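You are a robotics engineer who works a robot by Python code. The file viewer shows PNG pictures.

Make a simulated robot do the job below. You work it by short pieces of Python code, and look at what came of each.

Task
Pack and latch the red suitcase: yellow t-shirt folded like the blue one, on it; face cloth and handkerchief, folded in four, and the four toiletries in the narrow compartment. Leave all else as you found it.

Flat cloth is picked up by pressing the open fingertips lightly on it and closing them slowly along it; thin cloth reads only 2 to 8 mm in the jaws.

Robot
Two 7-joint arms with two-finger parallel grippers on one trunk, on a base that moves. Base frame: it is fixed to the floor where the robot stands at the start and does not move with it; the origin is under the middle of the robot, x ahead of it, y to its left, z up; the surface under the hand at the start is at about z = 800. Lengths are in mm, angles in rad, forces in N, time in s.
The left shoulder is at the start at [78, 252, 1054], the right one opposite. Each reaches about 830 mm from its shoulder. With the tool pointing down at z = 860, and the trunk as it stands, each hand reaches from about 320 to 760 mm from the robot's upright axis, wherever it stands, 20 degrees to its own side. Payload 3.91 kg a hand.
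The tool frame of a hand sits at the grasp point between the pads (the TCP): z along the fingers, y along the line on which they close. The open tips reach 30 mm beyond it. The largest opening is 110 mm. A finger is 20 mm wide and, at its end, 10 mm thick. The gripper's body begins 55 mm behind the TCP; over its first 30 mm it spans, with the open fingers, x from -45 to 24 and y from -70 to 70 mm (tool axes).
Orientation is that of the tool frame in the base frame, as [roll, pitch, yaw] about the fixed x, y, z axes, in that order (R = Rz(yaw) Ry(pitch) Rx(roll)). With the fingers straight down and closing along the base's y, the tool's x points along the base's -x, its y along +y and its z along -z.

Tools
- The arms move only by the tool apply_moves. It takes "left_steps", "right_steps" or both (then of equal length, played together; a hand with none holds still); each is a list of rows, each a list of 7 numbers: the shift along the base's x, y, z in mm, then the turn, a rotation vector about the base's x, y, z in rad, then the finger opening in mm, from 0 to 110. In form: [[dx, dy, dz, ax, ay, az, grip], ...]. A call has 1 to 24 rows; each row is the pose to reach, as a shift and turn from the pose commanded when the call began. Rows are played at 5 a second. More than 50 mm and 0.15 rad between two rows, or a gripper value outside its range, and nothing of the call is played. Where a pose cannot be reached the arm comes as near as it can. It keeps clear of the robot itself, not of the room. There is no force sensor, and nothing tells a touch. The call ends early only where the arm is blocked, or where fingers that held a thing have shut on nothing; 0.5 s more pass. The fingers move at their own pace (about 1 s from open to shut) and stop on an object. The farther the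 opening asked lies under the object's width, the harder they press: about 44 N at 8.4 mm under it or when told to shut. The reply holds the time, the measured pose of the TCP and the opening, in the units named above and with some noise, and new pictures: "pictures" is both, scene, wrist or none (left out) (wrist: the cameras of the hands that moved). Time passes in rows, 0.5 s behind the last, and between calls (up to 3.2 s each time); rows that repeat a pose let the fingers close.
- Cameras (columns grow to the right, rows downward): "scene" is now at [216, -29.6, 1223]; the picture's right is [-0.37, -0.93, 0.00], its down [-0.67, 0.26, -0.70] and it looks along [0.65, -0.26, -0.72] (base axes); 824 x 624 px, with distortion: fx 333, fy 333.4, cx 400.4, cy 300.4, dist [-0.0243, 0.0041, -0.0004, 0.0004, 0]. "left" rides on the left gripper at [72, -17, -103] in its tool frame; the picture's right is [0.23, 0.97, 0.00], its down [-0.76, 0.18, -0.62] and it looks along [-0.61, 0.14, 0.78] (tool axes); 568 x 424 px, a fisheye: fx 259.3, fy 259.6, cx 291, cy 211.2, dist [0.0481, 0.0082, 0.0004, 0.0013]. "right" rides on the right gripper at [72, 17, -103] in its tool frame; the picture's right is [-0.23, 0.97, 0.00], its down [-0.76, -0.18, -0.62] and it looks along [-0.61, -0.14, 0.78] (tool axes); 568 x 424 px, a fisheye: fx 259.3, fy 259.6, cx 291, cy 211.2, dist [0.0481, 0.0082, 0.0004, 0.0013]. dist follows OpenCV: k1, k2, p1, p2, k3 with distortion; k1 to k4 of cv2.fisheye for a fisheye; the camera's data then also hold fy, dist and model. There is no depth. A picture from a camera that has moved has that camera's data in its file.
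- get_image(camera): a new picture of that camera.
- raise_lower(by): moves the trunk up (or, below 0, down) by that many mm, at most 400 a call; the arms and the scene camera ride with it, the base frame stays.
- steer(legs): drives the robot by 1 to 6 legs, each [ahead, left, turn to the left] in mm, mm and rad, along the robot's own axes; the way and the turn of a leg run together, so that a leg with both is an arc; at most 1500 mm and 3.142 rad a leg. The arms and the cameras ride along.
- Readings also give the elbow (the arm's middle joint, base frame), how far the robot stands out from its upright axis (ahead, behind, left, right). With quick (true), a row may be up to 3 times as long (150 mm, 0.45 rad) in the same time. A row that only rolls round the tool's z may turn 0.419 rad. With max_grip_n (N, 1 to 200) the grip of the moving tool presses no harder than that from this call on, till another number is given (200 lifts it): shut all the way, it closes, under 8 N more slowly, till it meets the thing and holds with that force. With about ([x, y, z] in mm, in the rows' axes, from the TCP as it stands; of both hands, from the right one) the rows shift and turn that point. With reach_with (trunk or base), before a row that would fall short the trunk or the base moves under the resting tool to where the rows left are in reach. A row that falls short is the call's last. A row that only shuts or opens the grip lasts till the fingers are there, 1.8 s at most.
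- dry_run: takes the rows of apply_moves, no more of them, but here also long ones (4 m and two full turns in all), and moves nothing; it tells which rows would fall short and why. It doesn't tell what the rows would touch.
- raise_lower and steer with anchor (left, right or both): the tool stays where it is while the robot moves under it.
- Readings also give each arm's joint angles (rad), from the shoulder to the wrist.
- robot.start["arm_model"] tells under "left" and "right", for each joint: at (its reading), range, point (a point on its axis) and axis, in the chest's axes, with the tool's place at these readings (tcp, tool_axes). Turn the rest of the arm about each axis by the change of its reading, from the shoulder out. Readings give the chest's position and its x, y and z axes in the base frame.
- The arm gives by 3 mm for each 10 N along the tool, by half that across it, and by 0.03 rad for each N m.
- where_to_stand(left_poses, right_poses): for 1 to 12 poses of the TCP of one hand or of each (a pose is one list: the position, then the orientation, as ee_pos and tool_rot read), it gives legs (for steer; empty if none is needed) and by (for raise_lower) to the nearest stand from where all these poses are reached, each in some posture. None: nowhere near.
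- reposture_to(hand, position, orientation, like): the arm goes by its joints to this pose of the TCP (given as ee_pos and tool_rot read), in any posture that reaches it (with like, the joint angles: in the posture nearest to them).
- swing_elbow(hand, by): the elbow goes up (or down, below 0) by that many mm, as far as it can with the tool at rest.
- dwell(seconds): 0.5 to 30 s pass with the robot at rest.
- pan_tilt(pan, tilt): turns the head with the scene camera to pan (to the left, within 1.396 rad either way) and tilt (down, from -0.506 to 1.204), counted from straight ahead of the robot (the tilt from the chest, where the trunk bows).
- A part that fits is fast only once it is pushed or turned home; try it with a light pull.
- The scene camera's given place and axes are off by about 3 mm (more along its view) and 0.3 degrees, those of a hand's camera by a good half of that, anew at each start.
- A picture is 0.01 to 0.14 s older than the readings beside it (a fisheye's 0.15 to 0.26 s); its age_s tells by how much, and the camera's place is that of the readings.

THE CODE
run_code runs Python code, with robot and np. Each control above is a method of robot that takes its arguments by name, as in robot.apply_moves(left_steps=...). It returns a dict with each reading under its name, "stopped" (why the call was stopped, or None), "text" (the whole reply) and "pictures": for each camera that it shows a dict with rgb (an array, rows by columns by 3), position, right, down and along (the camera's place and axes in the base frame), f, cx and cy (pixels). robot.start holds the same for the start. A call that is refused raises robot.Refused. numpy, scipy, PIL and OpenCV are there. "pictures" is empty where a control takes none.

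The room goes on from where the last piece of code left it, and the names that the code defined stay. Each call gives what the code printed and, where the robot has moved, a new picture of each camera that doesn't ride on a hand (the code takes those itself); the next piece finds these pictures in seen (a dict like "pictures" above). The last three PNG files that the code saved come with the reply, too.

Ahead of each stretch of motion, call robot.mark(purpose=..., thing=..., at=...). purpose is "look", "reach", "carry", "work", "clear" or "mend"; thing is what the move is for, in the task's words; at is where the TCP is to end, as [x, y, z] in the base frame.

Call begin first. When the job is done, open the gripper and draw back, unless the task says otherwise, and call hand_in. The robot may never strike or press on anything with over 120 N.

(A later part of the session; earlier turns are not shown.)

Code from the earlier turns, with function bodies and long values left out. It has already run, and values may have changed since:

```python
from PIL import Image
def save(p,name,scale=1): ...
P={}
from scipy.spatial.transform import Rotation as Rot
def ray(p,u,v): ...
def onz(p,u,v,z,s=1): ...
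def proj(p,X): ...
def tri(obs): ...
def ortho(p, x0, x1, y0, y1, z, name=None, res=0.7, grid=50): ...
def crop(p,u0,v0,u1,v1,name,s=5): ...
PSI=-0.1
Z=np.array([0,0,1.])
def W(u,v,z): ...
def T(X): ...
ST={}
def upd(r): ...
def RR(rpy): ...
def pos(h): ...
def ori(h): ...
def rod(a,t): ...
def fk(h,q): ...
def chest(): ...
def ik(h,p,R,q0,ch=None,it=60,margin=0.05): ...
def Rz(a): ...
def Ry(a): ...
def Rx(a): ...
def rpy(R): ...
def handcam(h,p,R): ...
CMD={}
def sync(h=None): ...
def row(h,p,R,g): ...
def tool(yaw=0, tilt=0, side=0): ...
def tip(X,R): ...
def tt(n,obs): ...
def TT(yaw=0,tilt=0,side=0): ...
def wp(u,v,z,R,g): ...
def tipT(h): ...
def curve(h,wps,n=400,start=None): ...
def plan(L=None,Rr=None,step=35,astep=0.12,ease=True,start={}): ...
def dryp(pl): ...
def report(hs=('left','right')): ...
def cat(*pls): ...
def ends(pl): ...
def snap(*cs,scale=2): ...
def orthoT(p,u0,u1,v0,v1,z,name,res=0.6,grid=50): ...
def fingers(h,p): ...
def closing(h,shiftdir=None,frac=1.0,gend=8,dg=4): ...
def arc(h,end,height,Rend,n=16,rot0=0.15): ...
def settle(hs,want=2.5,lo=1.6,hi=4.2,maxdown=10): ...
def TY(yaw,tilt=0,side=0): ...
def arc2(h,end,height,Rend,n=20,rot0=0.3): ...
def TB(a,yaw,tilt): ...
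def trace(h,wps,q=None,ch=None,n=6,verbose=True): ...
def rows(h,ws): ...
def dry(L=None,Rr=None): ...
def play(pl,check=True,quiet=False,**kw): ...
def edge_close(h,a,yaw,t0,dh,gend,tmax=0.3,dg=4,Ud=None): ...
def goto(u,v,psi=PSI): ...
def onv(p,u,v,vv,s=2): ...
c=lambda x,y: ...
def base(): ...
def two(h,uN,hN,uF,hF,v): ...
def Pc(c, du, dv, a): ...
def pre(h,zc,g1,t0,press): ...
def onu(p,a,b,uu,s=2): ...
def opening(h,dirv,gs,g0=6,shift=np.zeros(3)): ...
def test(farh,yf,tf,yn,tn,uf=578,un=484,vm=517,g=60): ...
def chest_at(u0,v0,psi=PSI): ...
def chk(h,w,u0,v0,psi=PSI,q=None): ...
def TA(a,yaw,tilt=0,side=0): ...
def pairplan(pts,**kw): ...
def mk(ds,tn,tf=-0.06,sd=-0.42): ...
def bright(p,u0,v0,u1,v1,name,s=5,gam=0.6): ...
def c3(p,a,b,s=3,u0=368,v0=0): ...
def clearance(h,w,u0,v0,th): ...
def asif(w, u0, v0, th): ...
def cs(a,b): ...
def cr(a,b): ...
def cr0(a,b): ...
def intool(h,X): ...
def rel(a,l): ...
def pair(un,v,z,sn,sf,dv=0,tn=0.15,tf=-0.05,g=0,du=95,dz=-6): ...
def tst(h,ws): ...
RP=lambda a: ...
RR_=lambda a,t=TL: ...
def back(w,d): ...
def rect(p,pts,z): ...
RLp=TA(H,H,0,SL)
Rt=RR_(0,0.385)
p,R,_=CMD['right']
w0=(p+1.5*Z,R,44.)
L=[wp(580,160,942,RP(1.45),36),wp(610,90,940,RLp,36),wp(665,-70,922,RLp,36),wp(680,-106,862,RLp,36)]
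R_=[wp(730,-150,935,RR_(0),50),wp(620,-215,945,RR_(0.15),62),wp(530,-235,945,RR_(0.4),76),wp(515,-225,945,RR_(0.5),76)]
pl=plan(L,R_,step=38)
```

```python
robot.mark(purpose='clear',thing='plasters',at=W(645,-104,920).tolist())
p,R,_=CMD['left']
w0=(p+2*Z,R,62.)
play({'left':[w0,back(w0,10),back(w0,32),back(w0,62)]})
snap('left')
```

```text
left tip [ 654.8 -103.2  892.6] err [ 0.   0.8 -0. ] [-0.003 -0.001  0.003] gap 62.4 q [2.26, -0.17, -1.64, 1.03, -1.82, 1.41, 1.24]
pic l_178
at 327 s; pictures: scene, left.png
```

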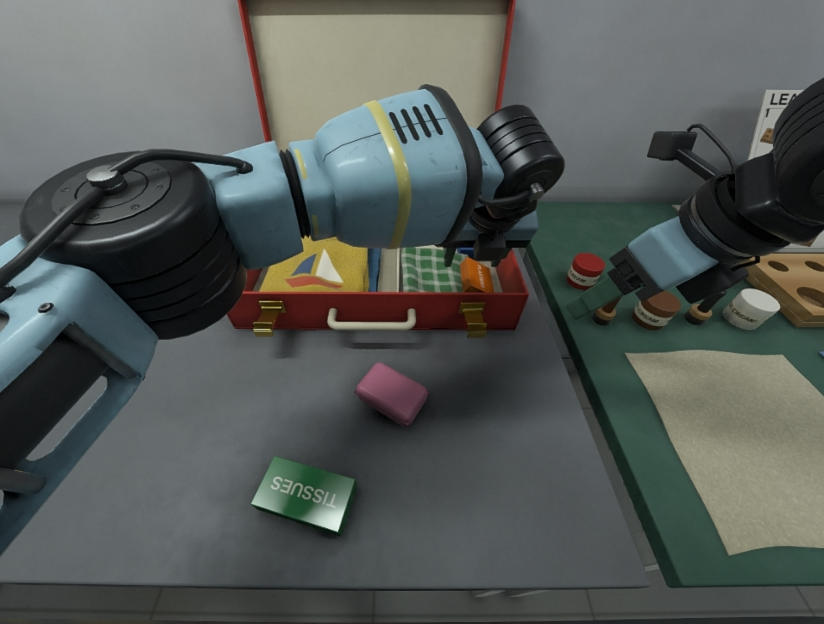

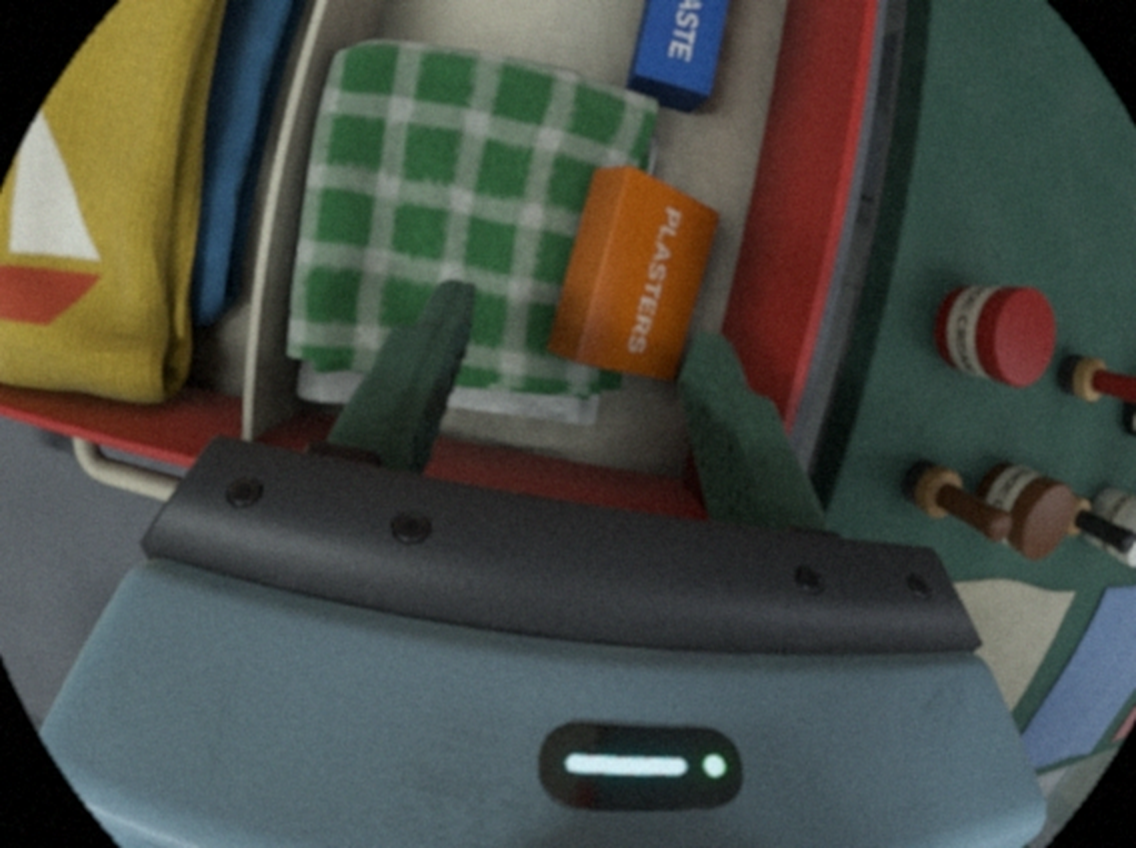

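```python
import inspect
snap('scene','left')
```

```text
pic s_179
pic l_180
at 327 s; pictures: scene.png, left.png
```

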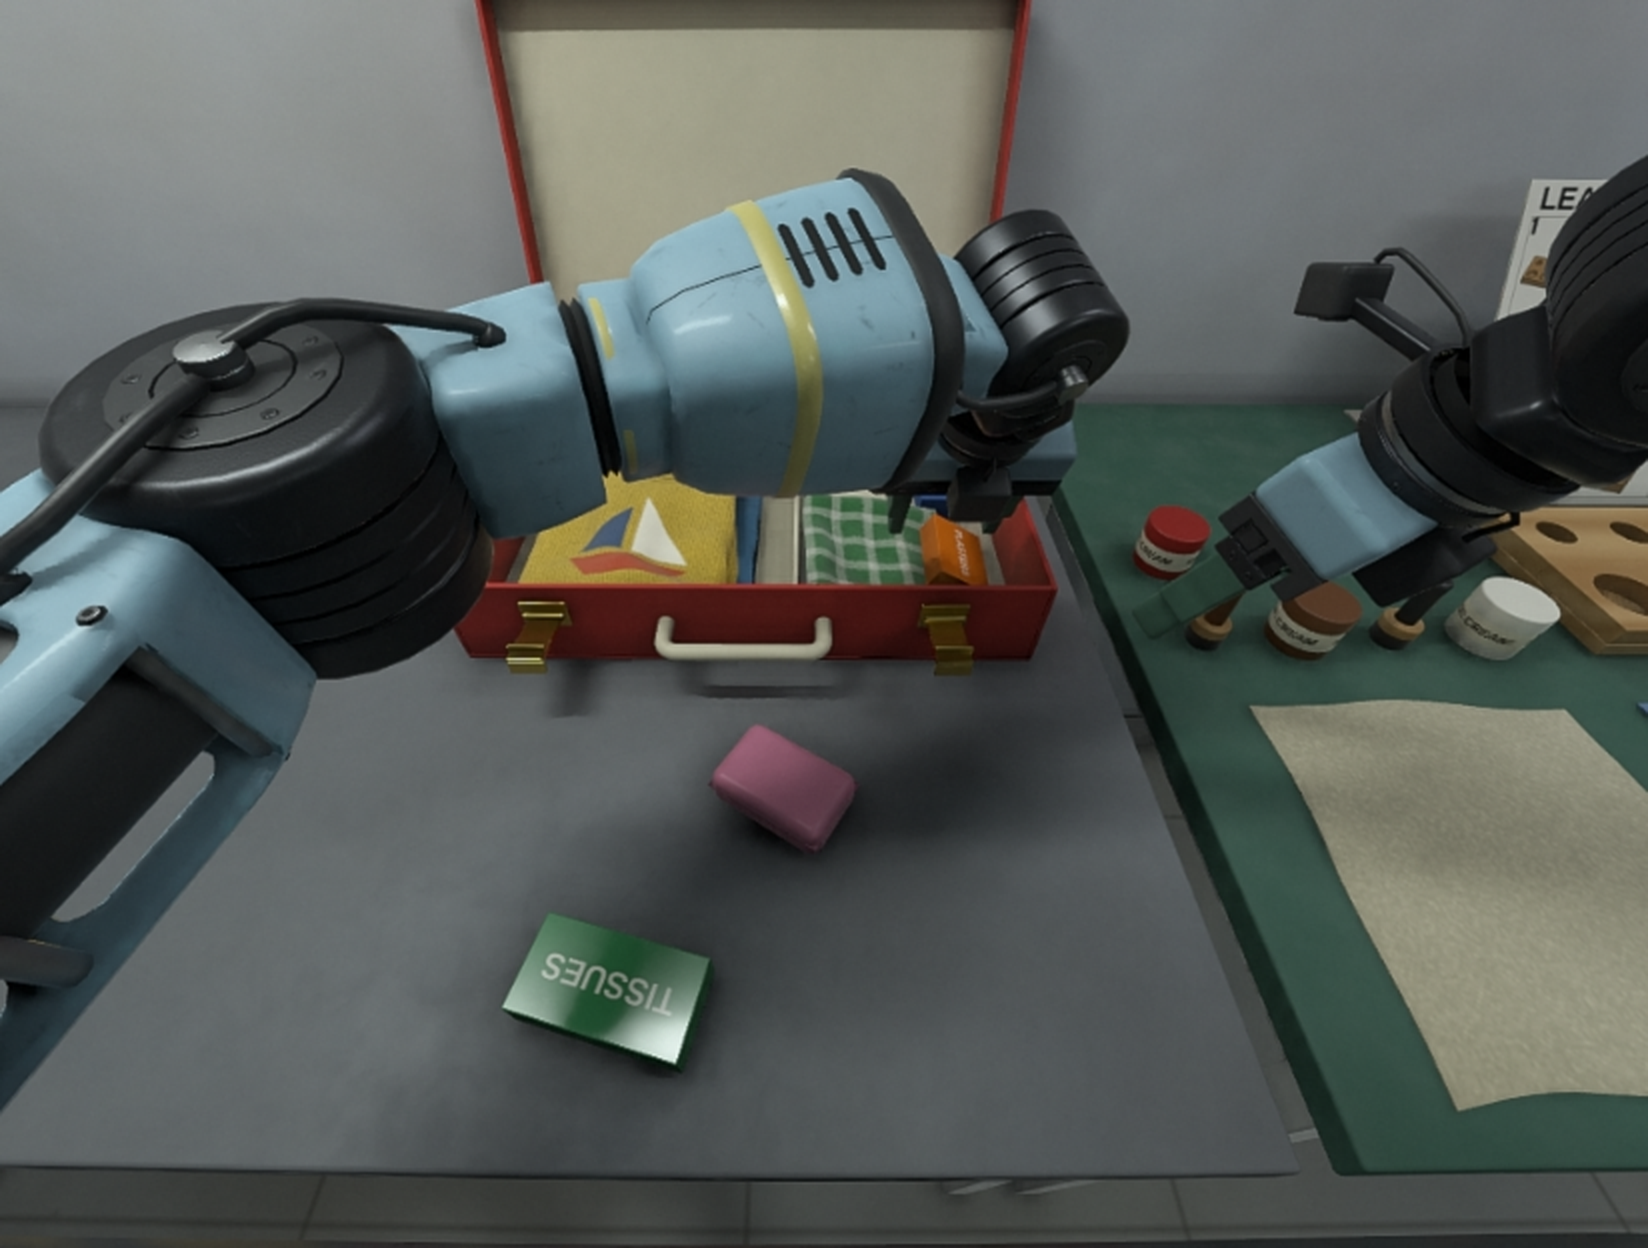

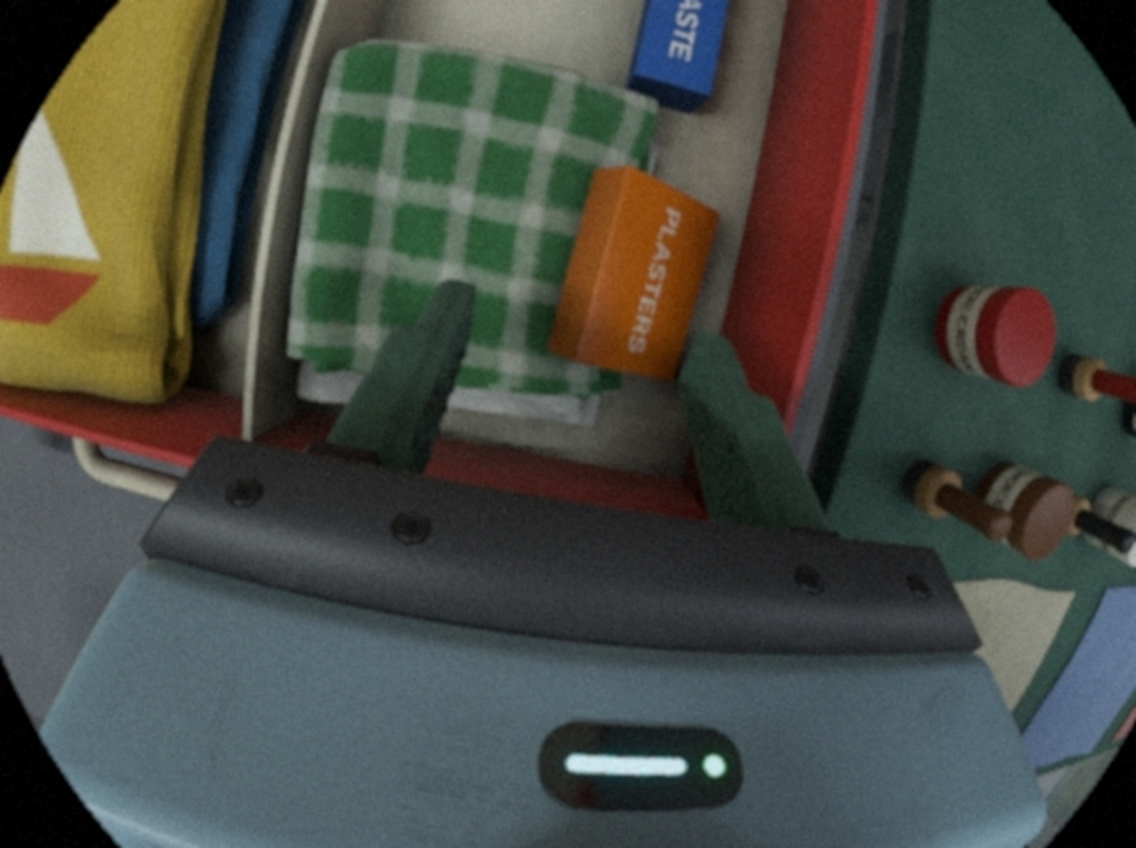

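```python
a=P['l_178']['rgb'][60:220,240:400];b=P['l_180']['rgb'][60:220,240:400]
Image.fromarray(np.hstack([a,b])).resize((1280,640),Image.BICUBIC).save('cmp.png')
bright(P['s'],230,340,450,550,'b.png',5,0.8)
print(ST.keys())
```

```text
dict_keys(['time', 'left_ee_pos', 'left_tool_rot', 'left_finger_gap', 'left_joint angles', 'left_elbow', 'right_ee_pos', 'right_tool_rot', 'right_finger_gap', 'right_joint angles', 'right_elbow', 'trunk travel left (down, up)', 'robot x, y, heading', 'stands out', 'chest position', 'chest axes', 'head pan, tilt', "left joints allow a turn about the tool's z of", "right joints allow a turn about the tool's z of", 'stopped in row 10 (left hand)', 'right hand out of reach, approached as far as the arm can', 'stopped in leg 1'])
at 327 s; pictures: cmp.png, b.png
```

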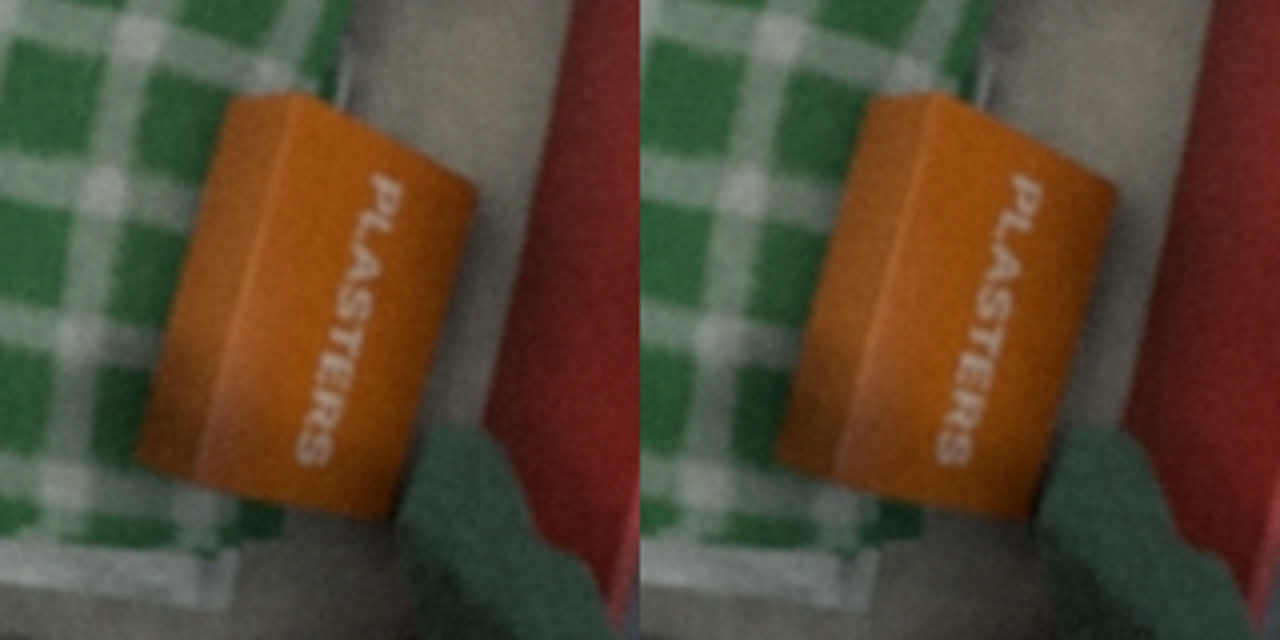

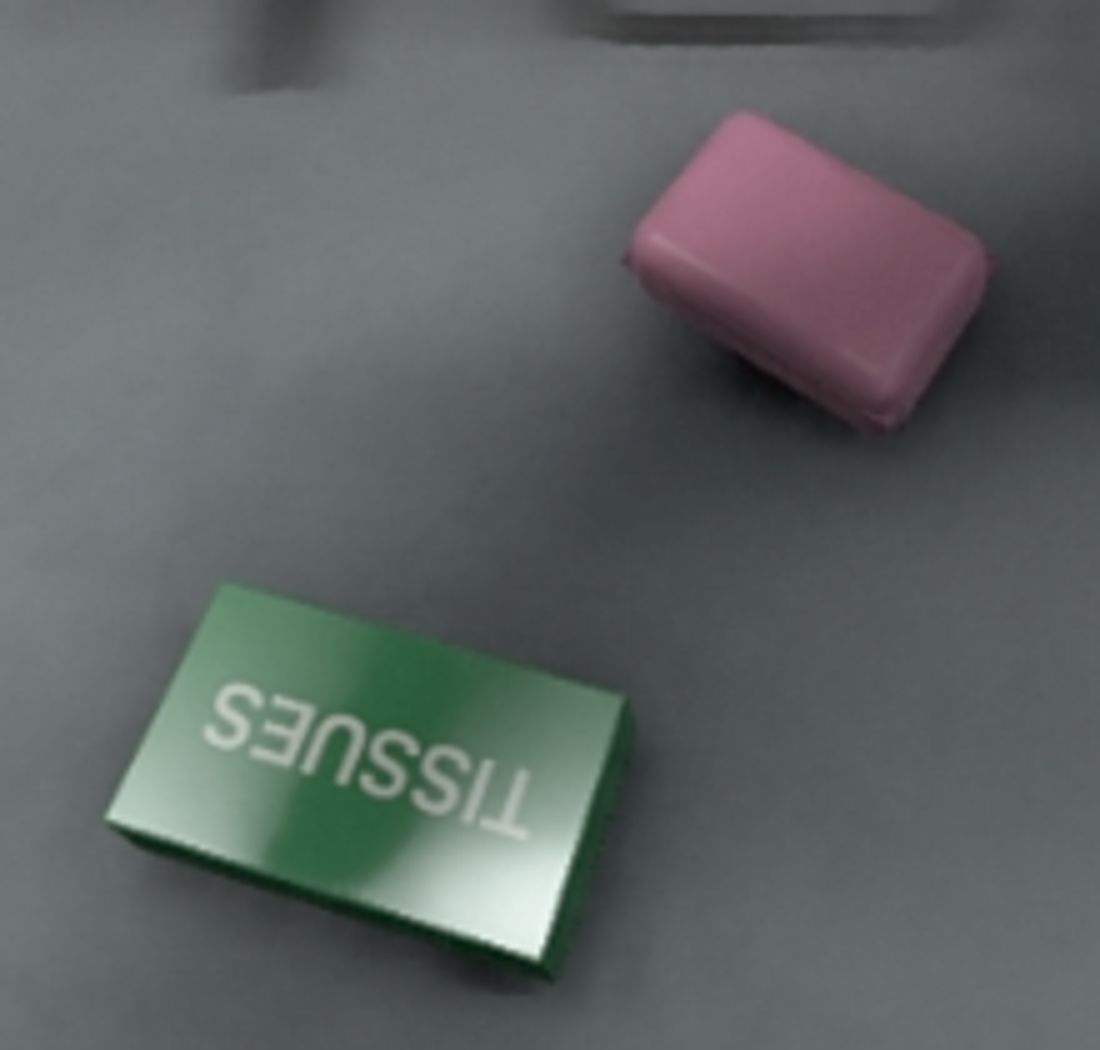

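```python
wT=wp(346,110,803.3+7.5,RP(-0.26),70); wS=wp(473,20,810,RR_(0.98,0.45),76)
hT=back(wT,50); hS=back(wS,50)
from scipy.spatial.transform import Slerp
def mid(Ra,Rb,s): return Slerp([0,1],Rot.from_matrix([Ra,Rb]))(s).as_matrix()
Ra=CMD['left'][1]; Rb=CMD['right'][1]
L=[wp(635,-92,930,Ra,64),wp(530,10,935,mid(Ra,wT[1],0.35),68),wp(410,105,900,mid(Ra,wT[1],0.8),70),hT]
Rr=[CMD['right'],wp(505,-205,943,mid(Rb,wS[1],0.1),76),wp(475,-90,905,mid(Rb,wS[1],0.65),76),hS]
pl=plan(L,Rr,step=42,astep=0.13)
print(len(pl['left']),dryp(pl))
for a,b in zip(pl['left'],pl['right']): print(T(a[0]+30*a[1][:,2]),T(b[0]+30*b[1][:,2]), np.linalg.norm((a[0]-190*a[1][:,2])-(b[0]-190*b[1][:,2])).round())
```

```text
17 every row is in reach
[ 650.4 -101.5  914. ] [ 515. -225.  945.] 203.0
[631.9 -90.1 930.6] [ 514.9 -224.8  945. ] 205.0
[617.1 -76.6 932.2] [ 513.9 -223.1  944.9] 221.0
[596.7 -56.  933.4] [ 512.2 -219.9  944.6] 242.0
[572.9 -31.6 934.3] [ 509.9 -215.5  944.1] 268.0
[548.5  -7.2 934.9] [ 507.2 -210.   943.6] 294.0
[526.   13.4 934.9] [ 504.4 -203.5  942.8] 318.0
[507.6  29.4 932.9] [ 500.9 -193.   940.3] 335.0
[488.   46.3 928.7] [ 496.2 -177.1  935.7] 346.0
[468.1  63.2 922.9] [ 490.9 -157.7  929.6] 353.0
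[448.7  78.9 916.2] [ 485.4 -136.6  922.5] 356.0
[430.9  92.2 909.2] [ 480.3 -115.7  915. ] 356.0
[415.5 102.2 902.5] [476.3 -96.8 907.8] 353.0
[396.6 111.8 892.9] [472.  -72.1 897.1] 343.0
[373.7 123.  878.5] [466.6 -39.6 880.6] 327.0
[356.7 129.1 863.6] [462.4 -10.5 863.3] 307.0
[351.2 129.7 856.5] [460.9   1.9 855. ] 296.0
at 327 s; pictures: scene
```

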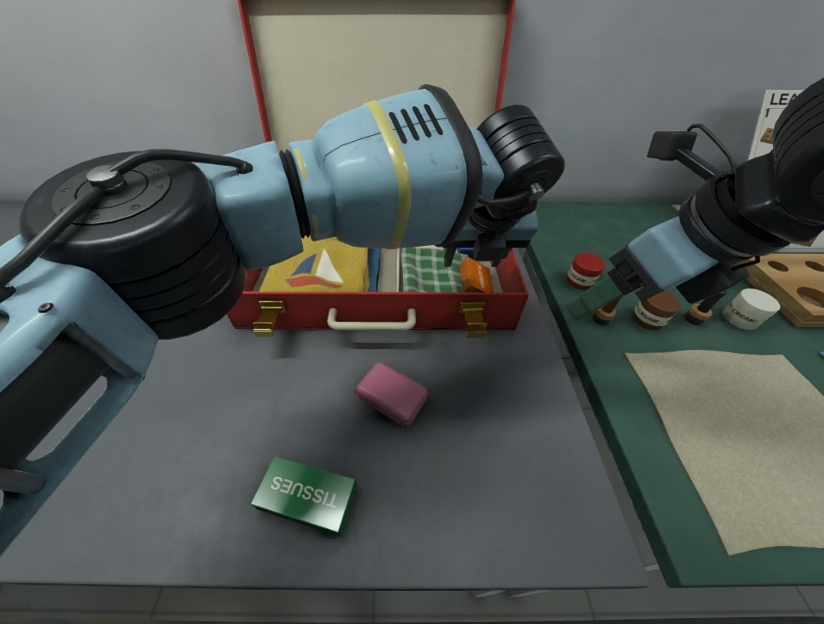

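```python
robot.mark(purpose='reach',thing='tissues and soap (toiletries)',at=wT[0].round().tolist())
play(pl)
snap('left','right')
```

```text
left tip [351.7 130.2 856. ] err [ 0.5  0.6 -0.5] [-0.005  0.002  0.001] gap 68.5 q [2.07, 0.98, -1.48, 2.45, -1.42, 1.22, -0.39]
right tip [461.3   1.9 854.6] err [ 0.4 -0.  -0.4] [-0.002  0.     0.004] gap 75.6 q [2.31, 0.51, -1.75, 2.19, 1.32, -1.07, -2.36]
pic l_181
pic r_182
at 331 s; pictures: scene, left.png, right.png
```

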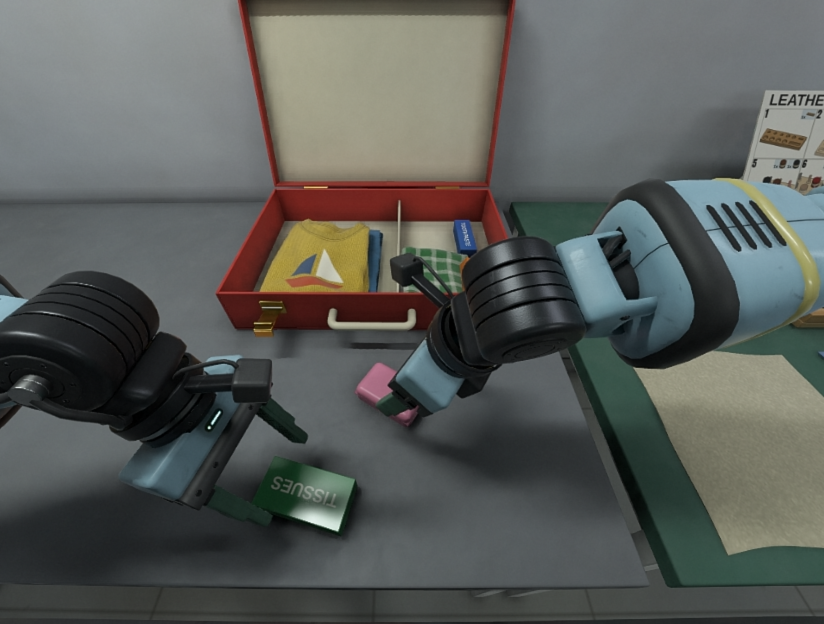

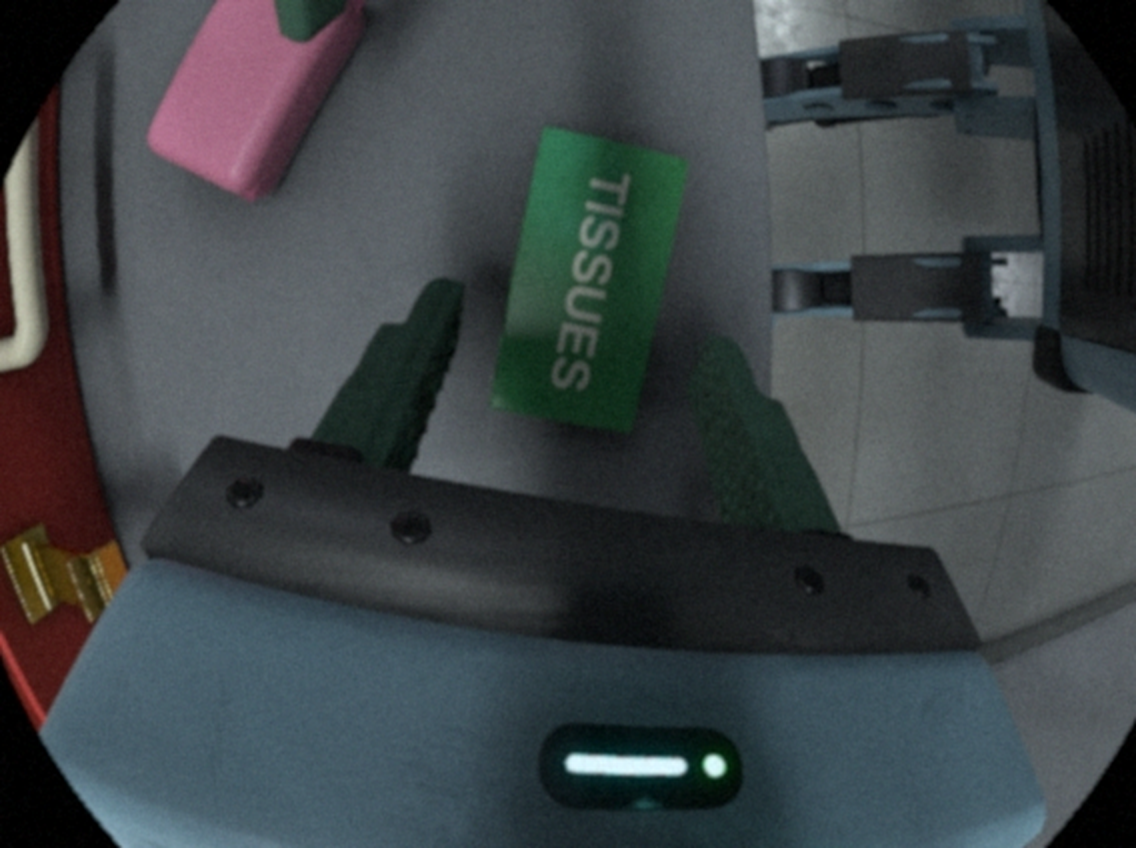

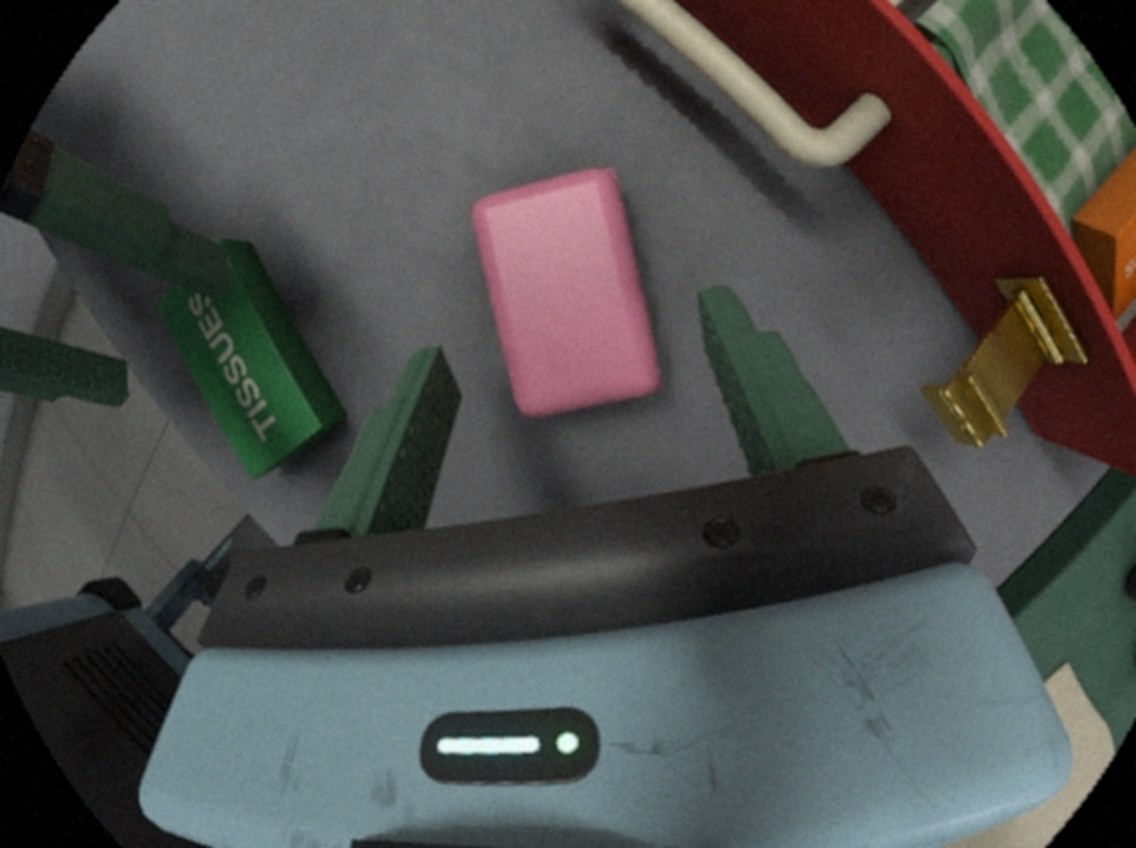

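```python
P['sc_top']=seen['scene']
rect(P['l'],[(543,127),(690,160),(632,433),(491,405)],825)
rect(P['r'],[(468,203),(614,163),(665,390),(522,422)],816)
for c in 'lr':
    print(c,T(P[c]['position']))
bright(P['r'],440,120,568,240,'hasp_r.png',7,0.7)
bright(P['l'],0,240,100,330,'hasp_l.png',8,0.7)
```

```text
centre [345.  113.2] sides 52.7 100.6 angles 2.889 1.326
centre [464.   18.7] sides 55.8 85.4 angles -0.554 -2.134
l [ 364.6  115.2 1006.9]
r [ 4.792e+02 -6.000e-01  1.006e+03]
at 331 s; pictures: hasp_r.png, hasp_l.png
```

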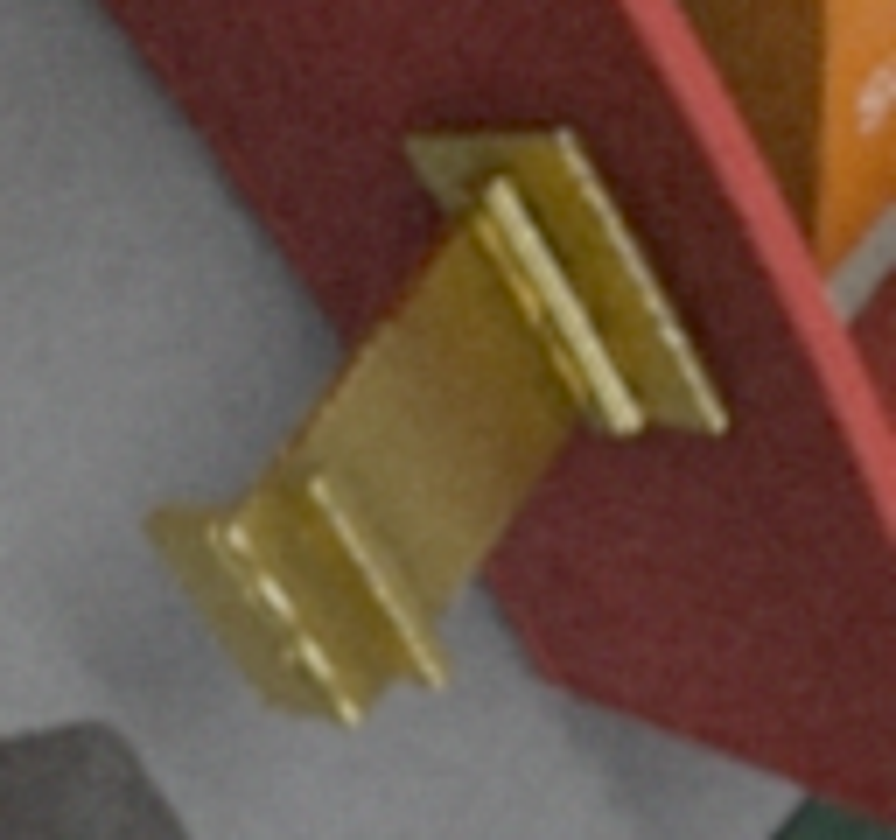

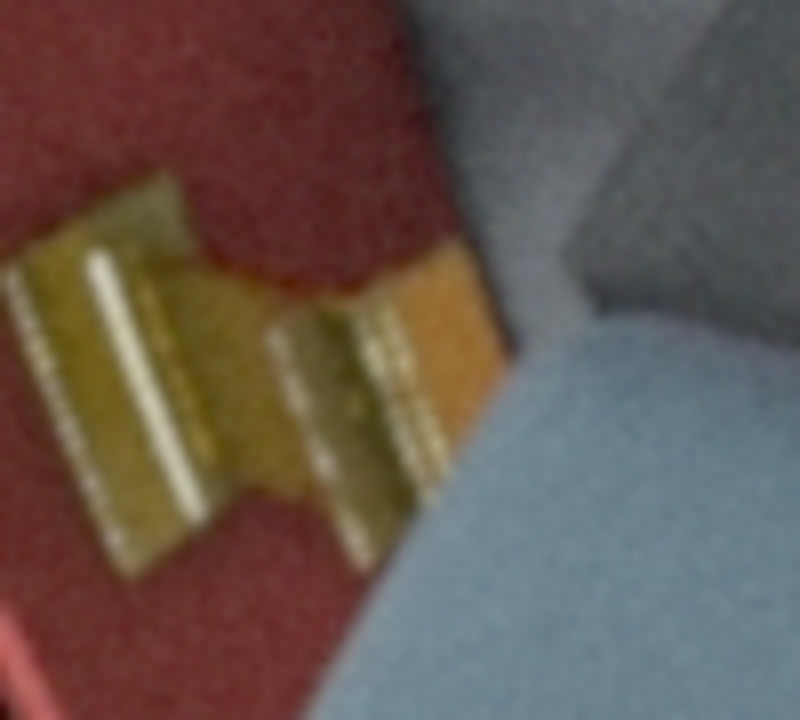

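```python
P['haspR_a']=P['r'];P['haspL_a']=P['l']
wT=wp(344.3,110.3,803.3+7.5,RP(-0.25),70); wS=wp(466,22,809.5,RR_(1.01,0.45),76)
pl=plan([back(wT,25),wT],[back(wS,25),wS],step=22)
pl=cat(pl,{'left':[(wT[0],wT[1],36)],'right':[(wS[0],wS[1],40)]})
play(pl,max_grip_n=18)
snap('left','right')
```

```text
left tip [344.3 110.  810.2] err [ 0.  -0.3 -0.6] [-0.001  0.001 -0.   ] gap 50.4 q [1.96, 0.91, -1.56, 2.45, -1.62, 1.17, -0.3]
right tip [466.3  22.3 809.4] err [ 0.3  0.4 -0.1] [-0.002 -0.001  0.002] gap 54.6 q [2.22, 0.44, -1.82, 2.12, 1.2, -1.02, -2.35]
pic l_183
pic r_184
at 334 s; pictures: scene, left.png, right.png
```

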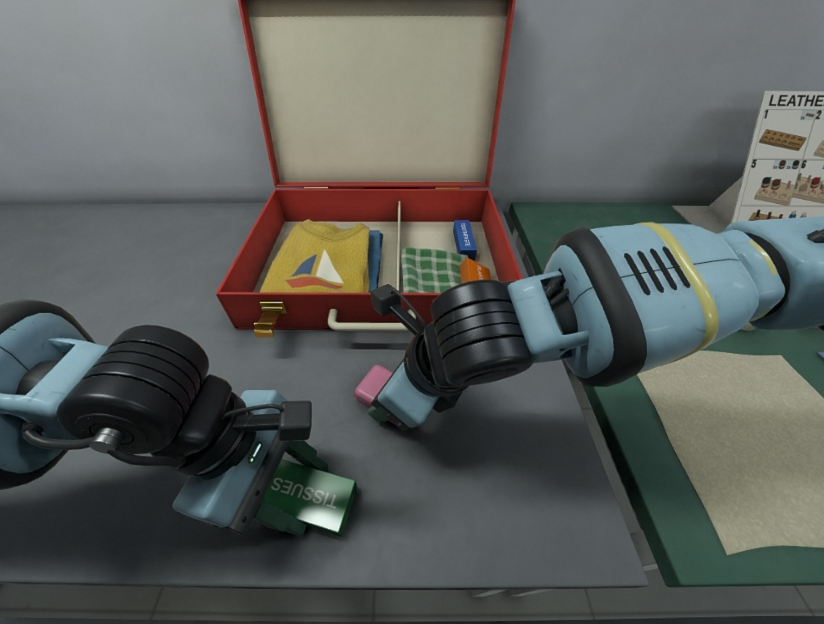

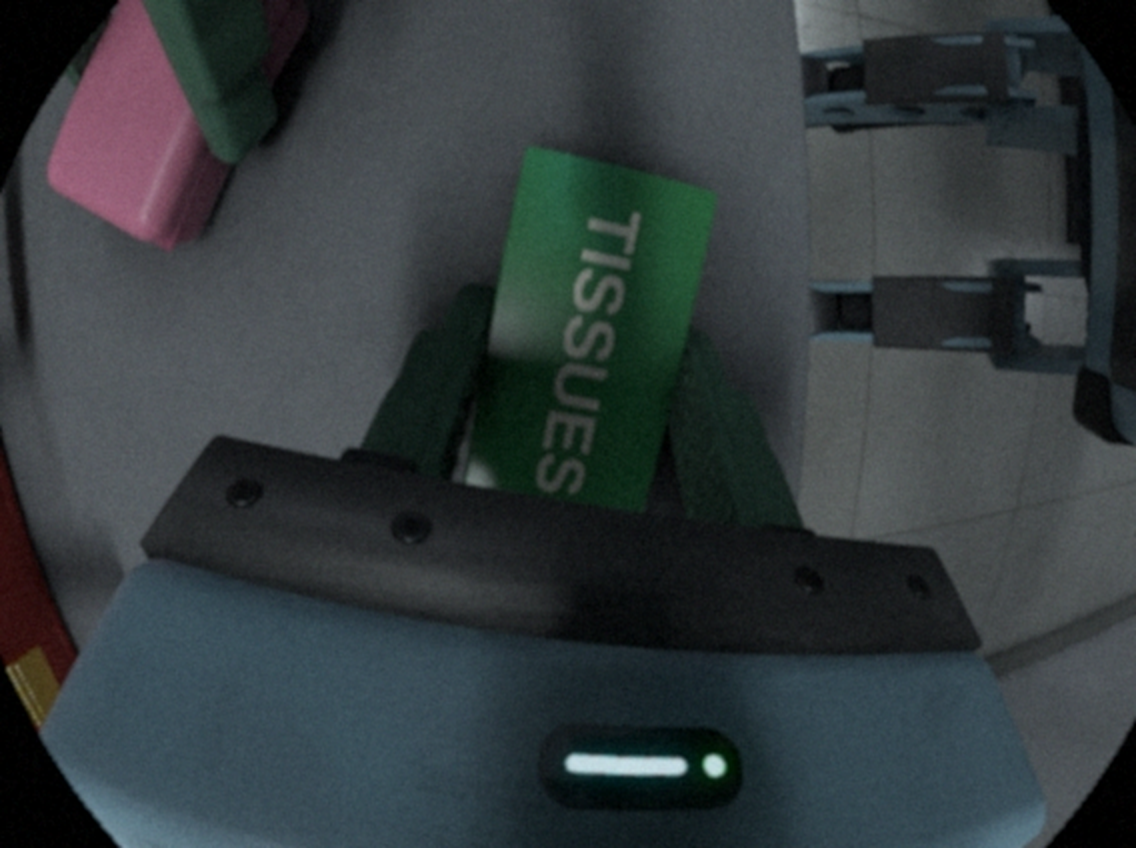

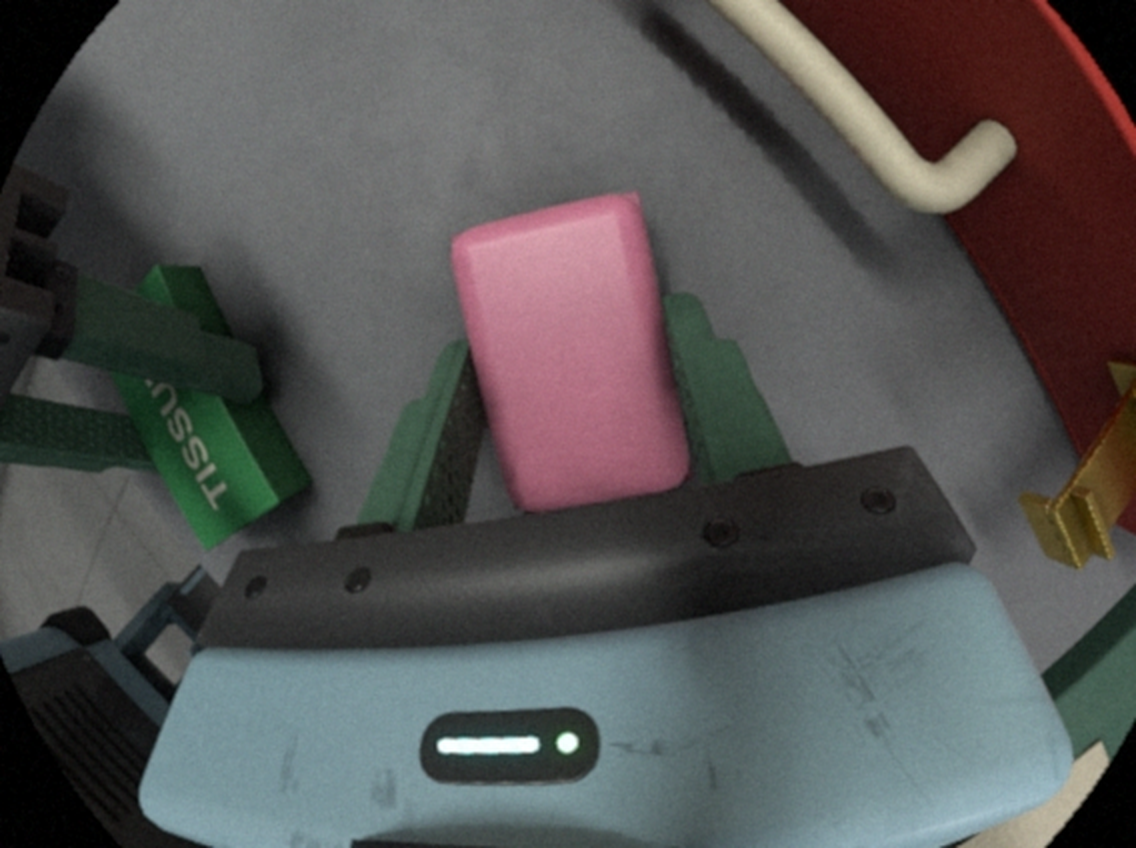

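```python
P['haspR_b']=P['r']
for uu in (800,806,812,820):
    print(uu,dry(None,[wp(uu,-52,817,RR_(0,0.45),40)])[:200])
    print(uu,dry(None,[wp(uu-8,-52,850,RR_(0,0.45),40)])[:200])
orthoT(seen['scene'] if False else P['sc_top'],580,930,-200,60,812,'o.png',0.4,50)
```

```text
800 every row is in reach
800 every row is in reach
806 every row is in reach
806 every row is in reach
812 every row is in reach
812 every row is in reach
820 right hand would fall short: row 1 (row 1: the arm is stretched; short by 8.0 mm and 0.017 rad; the last pose is in reach with the trunk moved by -50.0 mm; with reach_with the robot looks for a place 
820 every row is in reach
at 334 s; pictures: scene, o.png
```

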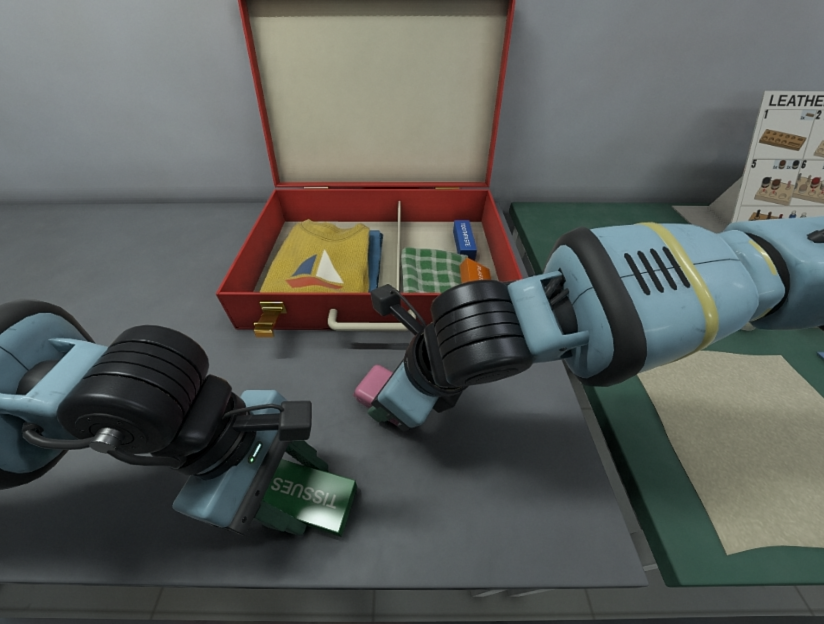

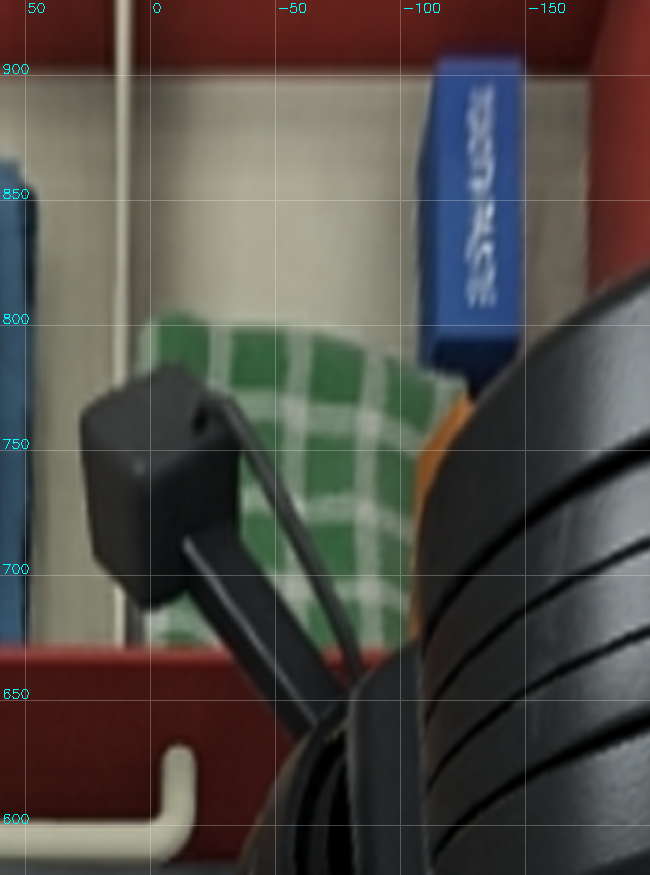

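```python
for k in ['latchL','lidR','lidR2','s3','scene0','r1','sc1','sc2','lc1']:
    p=P[k];print(k,p['rgb'].shape,T(p['position']),(Rz(-PSI)@np.array(p['along'])).round(2), [proj(p,W(985,48,1192))])
save(P['lidR'],'a.png',2);save(P['lidR2'],'b.png',2);save(P['s3'],'c.png',2)
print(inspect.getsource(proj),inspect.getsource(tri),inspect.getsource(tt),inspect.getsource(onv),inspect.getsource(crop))
```

```text
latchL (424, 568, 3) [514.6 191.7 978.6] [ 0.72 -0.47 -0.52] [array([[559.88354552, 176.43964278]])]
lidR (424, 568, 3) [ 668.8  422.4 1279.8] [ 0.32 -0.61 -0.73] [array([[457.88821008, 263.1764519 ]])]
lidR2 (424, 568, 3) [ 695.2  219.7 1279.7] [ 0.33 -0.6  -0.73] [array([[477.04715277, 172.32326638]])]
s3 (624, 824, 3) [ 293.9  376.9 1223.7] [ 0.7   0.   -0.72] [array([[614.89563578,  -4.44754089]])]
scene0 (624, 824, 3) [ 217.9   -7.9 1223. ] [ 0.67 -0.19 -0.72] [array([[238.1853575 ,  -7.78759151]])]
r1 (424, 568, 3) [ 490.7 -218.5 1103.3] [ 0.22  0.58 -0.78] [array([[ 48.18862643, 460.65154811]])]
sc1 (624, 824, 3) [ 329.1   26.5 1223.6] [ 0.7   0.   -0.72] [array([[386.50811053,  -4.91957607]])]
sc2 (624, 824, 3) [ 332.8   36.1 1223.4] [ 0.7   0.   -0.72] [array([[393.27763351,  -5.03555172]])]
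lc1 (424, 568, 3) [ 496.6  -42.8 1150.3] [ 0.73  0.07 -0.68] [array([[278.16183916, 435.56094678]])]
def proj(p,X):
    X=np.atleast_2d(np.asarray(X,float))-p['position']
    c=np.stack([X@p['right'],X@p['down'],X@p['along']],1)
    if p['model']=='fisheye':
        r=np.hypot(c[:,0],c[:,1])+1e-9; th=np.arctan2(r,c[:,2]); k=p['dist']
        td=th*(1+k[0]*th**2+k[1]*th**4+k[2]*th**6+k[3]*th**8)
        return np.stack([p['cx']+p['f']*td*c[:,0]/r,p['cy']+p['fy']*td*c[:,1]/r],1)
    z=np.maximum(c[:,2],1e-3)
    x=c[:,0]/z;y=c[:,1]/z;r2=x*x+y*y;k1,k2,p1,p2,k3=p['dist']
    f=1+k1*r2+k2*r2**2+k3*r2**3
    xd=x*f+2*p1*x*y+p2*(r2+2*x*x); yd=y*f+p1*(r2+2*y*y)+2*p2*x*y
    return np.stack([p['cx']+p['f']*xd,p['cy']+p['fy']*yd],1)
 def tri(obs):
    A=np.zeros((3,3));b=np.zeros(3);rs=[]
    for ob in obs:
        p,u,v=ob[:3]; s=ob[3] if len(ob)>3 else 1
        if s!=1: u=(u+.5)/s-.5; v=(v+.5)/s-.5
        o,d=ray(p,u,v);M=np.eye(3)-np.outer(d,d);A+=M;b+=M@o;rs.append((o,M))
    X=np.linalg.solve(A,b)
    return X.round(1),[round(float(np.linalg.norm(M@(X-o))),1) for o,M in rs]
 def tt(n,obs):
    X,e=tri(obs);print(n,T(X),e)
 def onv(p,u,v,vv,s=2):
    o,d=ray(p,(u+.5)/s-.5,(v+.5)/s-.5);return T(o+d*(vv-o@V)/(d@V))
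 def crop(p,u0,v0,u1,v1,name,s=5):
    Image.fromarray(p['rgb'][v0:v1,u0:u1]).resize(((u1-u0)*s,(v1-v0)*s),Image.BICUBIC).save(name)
at 334 s; pictures: a.png, b.png, c.png
```

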